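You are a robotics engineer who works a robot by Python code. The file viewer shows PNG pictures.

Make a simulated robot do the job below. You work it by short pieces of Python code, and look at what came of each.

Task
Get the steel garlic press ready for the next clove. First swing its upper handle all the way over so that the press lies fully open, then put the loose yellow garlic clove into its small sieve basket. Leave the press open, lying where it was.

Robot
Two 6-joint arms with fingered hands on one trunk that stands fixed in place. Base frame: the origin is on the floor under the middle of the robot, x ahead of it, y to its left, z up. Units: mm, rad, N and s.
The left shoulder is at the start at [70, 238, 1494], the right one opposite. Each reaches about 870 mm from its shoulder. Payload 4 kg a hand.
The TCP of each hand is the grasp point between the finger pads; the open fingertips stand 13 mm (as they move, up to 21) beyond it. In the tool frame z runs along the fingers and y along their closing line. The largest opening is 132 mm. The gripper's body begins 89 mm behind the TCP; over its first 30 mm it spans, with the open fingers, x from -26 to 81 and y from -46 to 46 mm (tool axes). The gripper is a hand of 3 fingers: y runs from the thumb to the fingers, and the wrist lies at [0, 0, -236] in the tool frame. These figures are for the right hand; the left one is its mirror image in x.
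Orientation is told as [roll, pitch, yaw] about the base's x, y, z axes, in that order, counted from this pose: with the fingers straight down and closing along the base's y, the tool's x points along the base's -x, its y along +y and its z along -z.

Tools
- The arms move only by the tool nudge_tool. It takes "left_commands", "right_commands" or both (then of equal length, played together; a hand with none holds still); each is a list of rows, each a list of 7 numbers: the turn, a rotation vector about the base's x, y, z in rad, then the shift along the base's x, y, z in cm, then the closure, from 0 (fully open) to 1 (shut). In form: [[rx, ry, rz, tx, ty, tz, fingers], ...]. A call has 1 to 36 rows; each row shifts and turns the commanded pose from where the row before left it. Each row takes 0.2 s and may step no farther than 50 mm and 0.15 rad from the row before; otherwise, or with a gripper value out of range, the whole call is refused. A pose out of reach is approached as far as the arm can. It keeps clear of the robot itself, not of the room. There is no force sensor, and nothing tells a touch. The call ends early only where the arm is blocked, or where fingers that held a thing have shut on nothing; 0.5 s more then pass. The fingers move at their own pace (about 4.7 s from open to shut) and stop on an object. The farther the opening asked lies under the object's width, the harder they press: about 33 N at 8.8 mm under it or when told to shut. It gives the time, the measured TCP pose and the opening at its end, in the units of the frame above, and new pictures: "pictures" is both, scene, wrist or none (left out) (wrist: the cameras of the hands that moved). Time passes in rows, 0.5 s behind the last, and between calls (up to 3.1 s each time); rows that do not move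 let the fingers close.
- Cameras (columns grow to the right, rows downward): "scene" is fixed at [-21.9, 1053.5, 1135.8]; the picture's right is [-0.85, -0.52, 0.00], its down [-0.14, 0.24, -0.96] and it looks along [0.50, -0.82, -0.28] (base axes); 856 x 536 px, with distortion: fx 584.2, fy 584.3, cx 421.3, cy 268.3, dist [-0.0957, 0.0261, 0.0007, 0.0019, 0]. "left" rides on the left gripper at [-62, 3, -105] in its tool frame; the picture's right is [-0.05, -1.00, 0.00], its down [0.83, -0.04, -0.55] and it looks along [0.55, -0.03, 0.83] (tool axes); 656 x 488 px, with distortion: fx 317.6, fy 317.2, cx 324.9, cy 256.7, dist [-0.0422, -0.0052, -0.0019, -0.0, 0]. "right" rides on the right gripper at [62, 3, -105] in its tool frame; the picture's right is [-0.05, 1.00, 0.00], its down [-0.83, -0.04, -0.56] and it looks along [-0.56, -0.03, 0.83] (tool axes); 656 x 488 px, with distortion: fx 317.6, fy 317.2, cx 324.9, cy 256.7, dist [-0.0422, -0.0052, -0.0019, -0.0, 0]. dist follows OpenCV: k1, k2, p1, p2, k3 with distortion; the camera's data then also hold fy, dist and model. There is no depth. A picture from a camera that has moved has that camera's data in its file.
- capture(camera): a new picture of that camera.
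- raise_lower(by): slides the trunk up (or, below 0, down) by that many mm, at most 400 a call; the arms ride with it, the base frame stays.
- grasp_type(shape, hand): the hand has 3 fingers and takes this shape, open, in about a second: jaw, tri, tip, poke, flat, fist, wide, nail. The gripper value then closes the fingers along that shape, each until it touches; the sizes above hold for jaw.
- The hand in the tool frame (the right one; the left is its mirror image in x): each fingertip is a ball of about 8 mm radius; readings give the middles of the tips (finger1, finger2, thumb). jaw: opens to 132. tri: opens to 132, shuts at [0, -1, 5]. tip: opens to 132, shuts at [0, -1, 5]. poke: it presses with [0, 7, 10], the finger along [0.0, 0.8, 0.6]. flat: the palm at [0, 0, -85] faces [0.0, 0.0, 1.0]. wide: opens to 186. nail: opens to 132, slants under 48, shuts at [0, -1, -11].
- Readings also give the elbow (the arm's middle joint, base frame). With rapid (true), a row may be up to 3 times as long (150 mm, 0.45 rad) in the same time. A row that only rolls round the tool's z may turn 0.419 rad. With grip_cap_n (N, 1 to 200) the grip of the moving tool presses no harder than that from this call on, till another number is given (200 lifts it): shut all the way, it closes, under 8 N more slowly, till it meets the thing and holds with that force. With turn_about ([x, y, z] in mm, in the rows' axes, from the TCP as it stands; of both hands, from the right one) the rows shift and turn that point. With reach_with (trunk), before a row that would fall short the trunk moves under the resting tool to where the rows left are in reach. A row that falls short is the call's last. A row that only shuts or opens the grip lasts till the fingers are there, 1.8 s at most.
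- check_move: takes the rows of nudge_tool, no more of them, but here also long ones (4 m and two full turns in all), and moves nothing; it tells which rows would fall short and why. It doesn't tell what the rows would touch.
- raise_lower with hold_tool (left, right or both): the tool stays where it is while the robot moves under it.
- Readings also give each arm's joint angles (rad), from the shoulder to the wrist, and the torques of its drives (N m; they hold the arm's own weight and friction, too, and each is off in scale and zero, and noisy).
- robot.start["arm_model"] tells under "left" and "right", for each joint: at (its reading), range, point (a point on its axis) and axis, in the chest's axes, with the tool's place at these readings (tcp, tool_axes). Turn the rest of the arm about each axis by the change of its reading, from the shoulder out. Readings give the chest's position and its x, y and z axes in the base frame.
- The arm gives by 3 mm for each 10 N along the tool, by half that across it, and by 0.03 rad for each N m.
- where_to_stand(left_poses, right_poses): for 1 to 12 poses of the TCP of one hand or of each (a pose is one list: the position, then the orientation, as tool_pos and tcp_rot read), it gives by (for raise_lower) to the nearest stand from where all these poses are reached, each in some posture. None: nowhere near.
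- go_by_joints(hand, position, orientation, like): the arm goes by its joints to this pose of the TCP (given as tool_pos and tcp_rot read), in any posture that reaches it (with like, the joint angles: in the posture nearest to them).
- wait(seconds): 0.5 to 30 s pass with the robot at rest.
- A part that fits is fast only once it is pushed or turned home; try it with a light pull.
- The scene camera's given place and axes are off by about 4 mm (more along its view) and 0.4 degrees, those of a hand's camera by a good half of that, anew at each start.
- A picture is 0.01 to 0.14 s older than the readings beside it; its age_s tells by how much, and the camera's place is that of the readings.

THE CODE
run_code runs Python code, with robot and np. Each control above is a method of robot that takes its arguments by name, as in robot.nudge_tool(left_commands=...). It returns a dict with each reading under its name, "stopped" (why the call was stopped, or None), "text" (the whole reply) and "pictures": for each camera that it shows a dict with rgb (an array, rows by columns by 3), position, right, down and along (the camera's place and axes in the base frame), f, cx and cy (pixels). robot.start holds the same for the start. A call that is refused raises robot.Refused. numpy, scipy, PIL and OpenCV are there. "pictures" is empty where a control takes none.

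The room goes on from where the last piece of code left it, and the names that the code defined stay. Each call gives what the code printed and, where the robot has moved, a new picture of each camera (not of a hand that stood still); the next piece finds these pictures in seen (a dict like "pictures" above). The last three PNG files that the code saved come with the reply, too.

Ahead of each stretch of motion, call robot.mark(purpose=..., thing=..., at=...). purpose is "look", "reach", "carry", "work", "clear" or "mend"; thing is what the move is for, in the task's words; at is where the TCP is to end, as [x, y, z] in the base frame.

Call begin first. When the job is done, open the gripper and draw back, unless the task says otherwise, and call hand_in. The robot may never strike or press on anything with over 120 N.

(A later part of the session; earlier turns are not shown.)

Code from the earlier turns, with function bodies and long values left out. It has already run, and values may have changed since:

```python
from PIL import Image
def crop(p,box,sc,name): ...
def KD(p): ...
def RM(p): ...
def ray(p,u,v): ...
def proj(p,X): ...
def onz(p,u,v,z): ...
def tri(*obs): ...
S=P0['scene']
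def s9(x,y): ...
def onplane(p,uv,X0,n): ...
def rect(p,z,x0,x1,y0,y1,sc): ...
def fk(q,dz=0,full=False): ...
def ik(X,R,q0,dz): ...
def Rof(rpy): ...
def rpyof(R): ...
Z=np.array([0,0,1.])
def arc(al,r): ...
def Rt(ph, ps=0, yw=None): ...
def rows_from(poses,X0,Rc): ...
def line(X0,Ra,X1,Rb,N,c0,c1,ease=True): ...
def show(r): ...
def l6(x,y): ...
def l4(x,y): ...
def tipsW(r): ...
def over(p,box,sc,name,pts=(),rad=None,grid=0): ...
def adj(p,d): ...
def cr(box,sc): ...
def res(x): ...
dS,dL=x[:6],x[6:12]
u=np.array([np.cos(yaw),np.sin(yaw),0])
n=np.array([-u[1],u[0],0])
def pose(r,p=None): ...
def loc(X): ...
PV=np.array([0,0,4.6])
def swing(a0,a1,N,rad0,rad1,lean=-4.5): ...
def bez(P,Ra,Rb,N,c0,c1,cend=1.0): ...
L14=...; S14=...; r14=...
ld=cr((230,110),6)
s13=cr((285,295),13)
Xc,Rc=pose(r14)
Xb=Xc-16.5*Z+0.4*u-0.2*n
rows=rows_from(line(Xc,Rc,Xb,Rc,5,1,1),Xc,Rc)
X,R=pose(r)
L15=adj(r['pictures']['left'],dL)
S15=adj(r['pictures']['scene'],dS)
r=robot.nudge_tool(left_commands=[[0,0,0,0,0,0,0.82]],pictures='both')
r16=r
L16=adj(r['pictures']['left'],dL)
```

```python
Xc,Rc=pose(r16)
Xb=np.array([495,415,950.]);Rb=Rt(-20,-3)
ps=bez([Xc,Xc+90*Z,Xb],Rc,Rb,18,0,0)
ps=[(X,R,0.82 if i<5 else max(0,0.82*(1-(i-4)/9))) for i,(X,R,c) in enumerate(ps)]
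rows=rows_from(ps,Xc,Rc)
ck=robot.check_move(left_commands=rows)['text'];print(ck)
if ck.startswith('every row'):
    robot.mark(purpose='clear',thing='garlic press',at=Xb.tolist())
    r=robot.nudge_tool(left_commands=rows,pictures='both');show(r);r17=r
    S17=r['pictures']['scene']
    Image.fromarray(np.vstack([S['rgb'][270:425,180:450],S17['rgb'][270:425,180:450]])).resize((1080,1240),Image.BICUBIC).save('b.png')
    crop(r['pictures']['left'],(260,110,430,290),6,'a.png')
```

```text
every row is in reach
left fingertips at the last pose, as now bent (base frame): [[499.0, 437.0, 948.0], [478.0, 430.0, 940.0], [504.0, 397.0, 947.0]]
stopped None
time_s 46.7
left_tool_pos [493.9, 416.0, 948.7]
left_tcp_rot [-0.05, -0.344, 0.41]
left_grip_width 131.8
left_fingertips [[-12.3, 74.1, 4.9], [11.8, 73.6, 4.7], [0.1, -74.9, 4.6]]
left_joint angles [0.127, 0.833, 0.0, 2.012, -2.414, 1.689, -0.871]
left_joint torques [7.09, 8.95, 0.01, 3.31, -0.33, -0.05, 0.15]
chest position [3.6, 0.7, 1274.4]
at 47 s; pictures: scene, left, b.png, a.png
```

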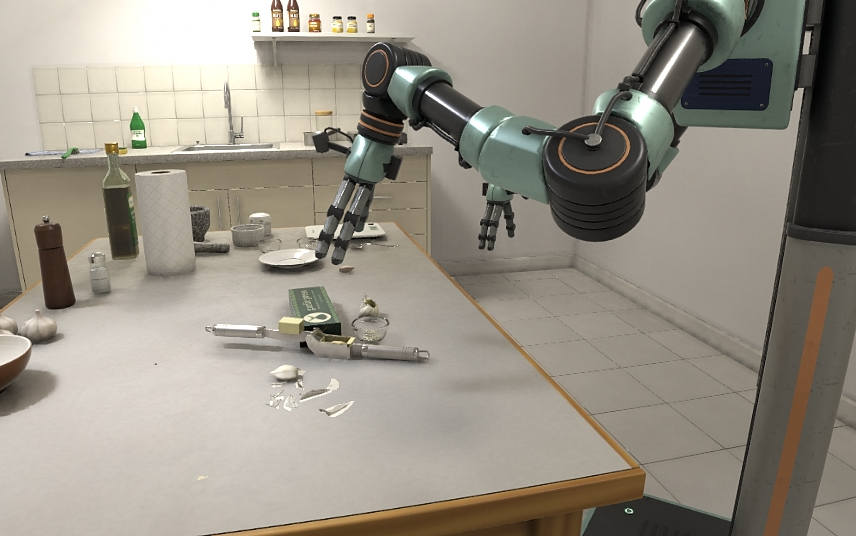

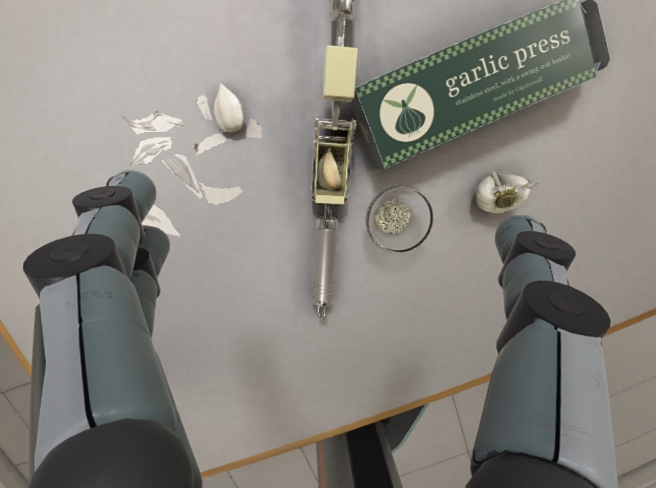

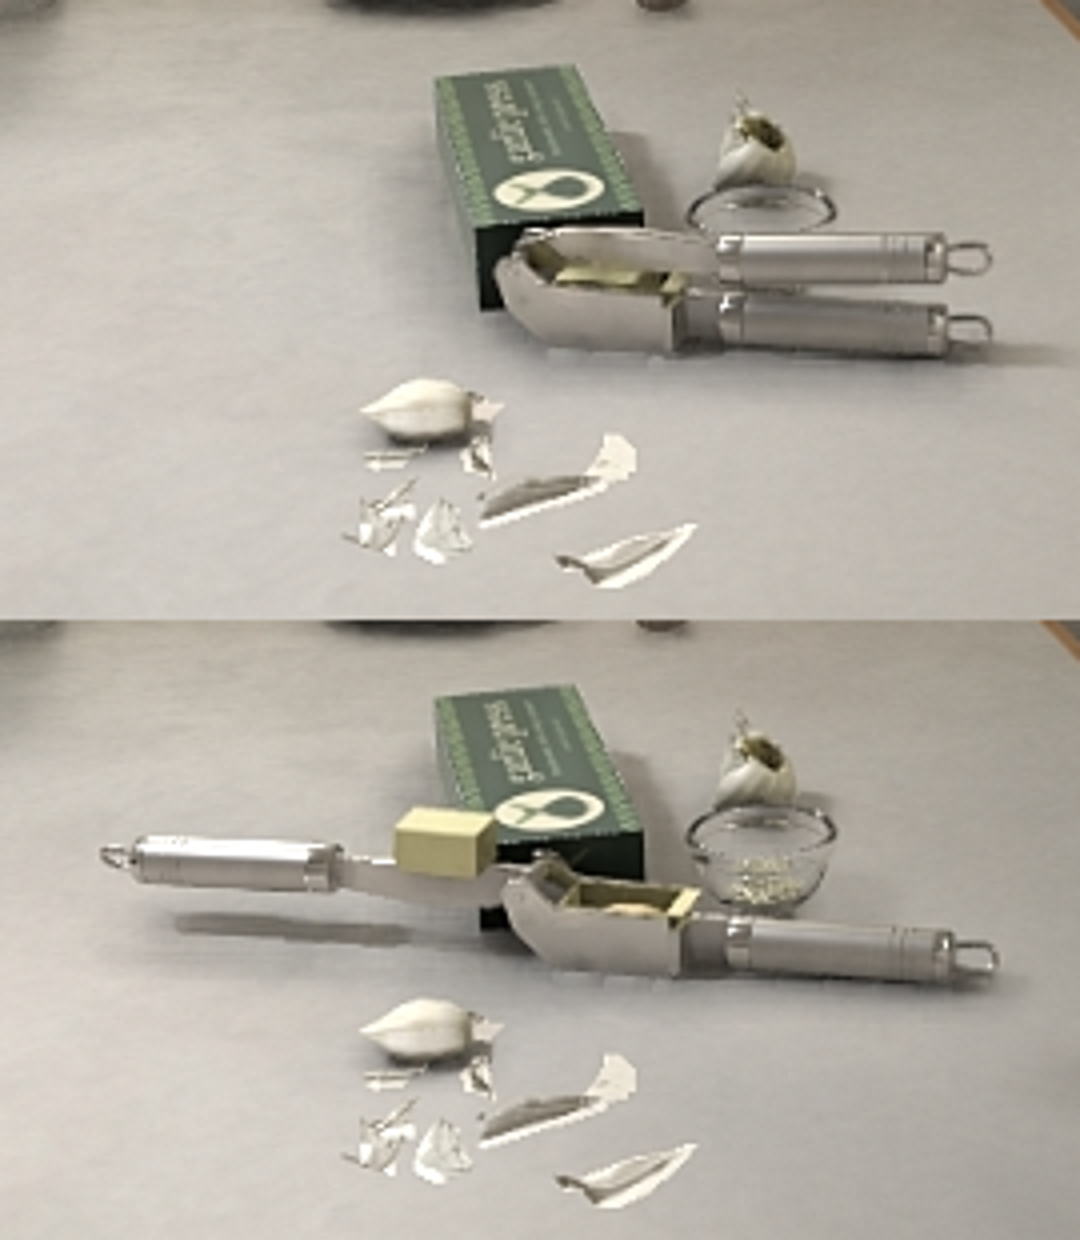

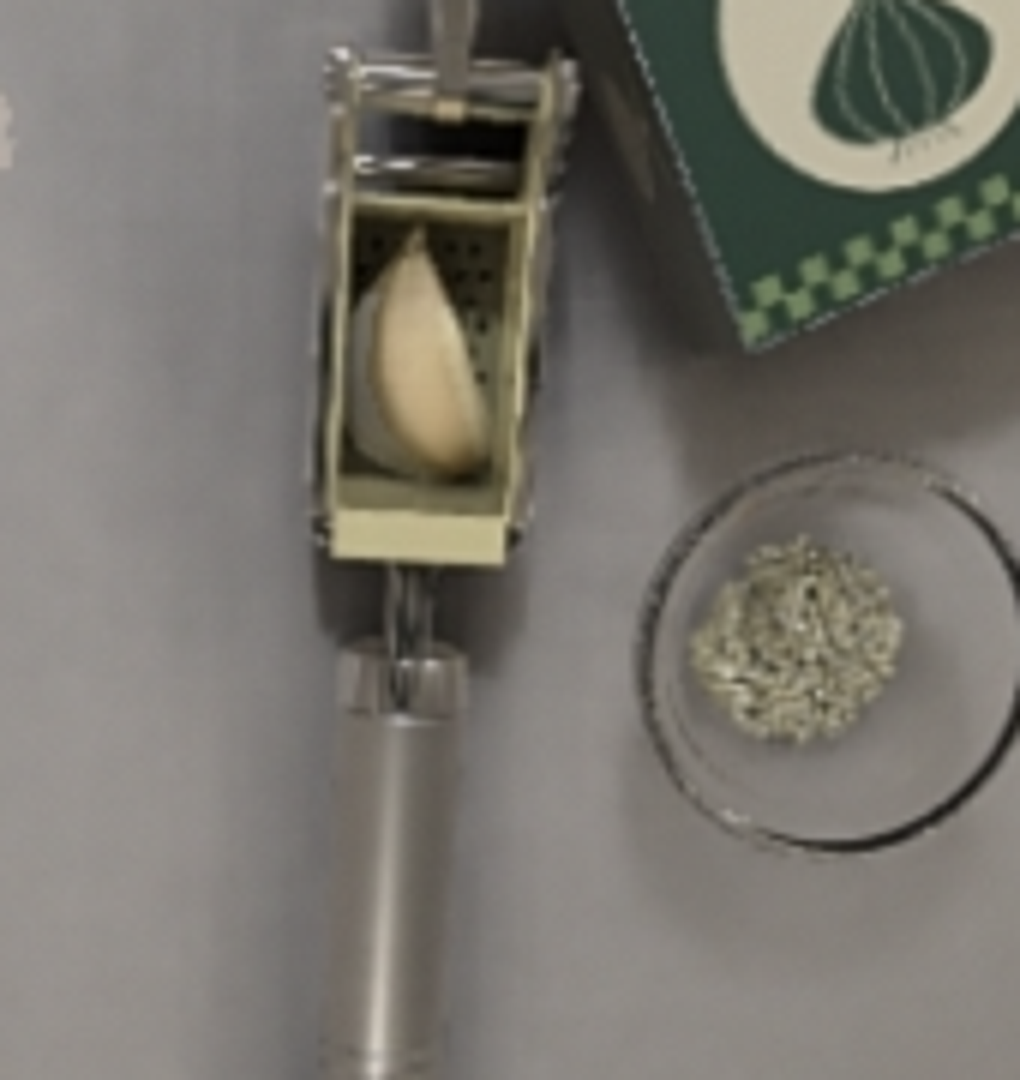

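Request:
hand_in()

```text
Handed in.
```

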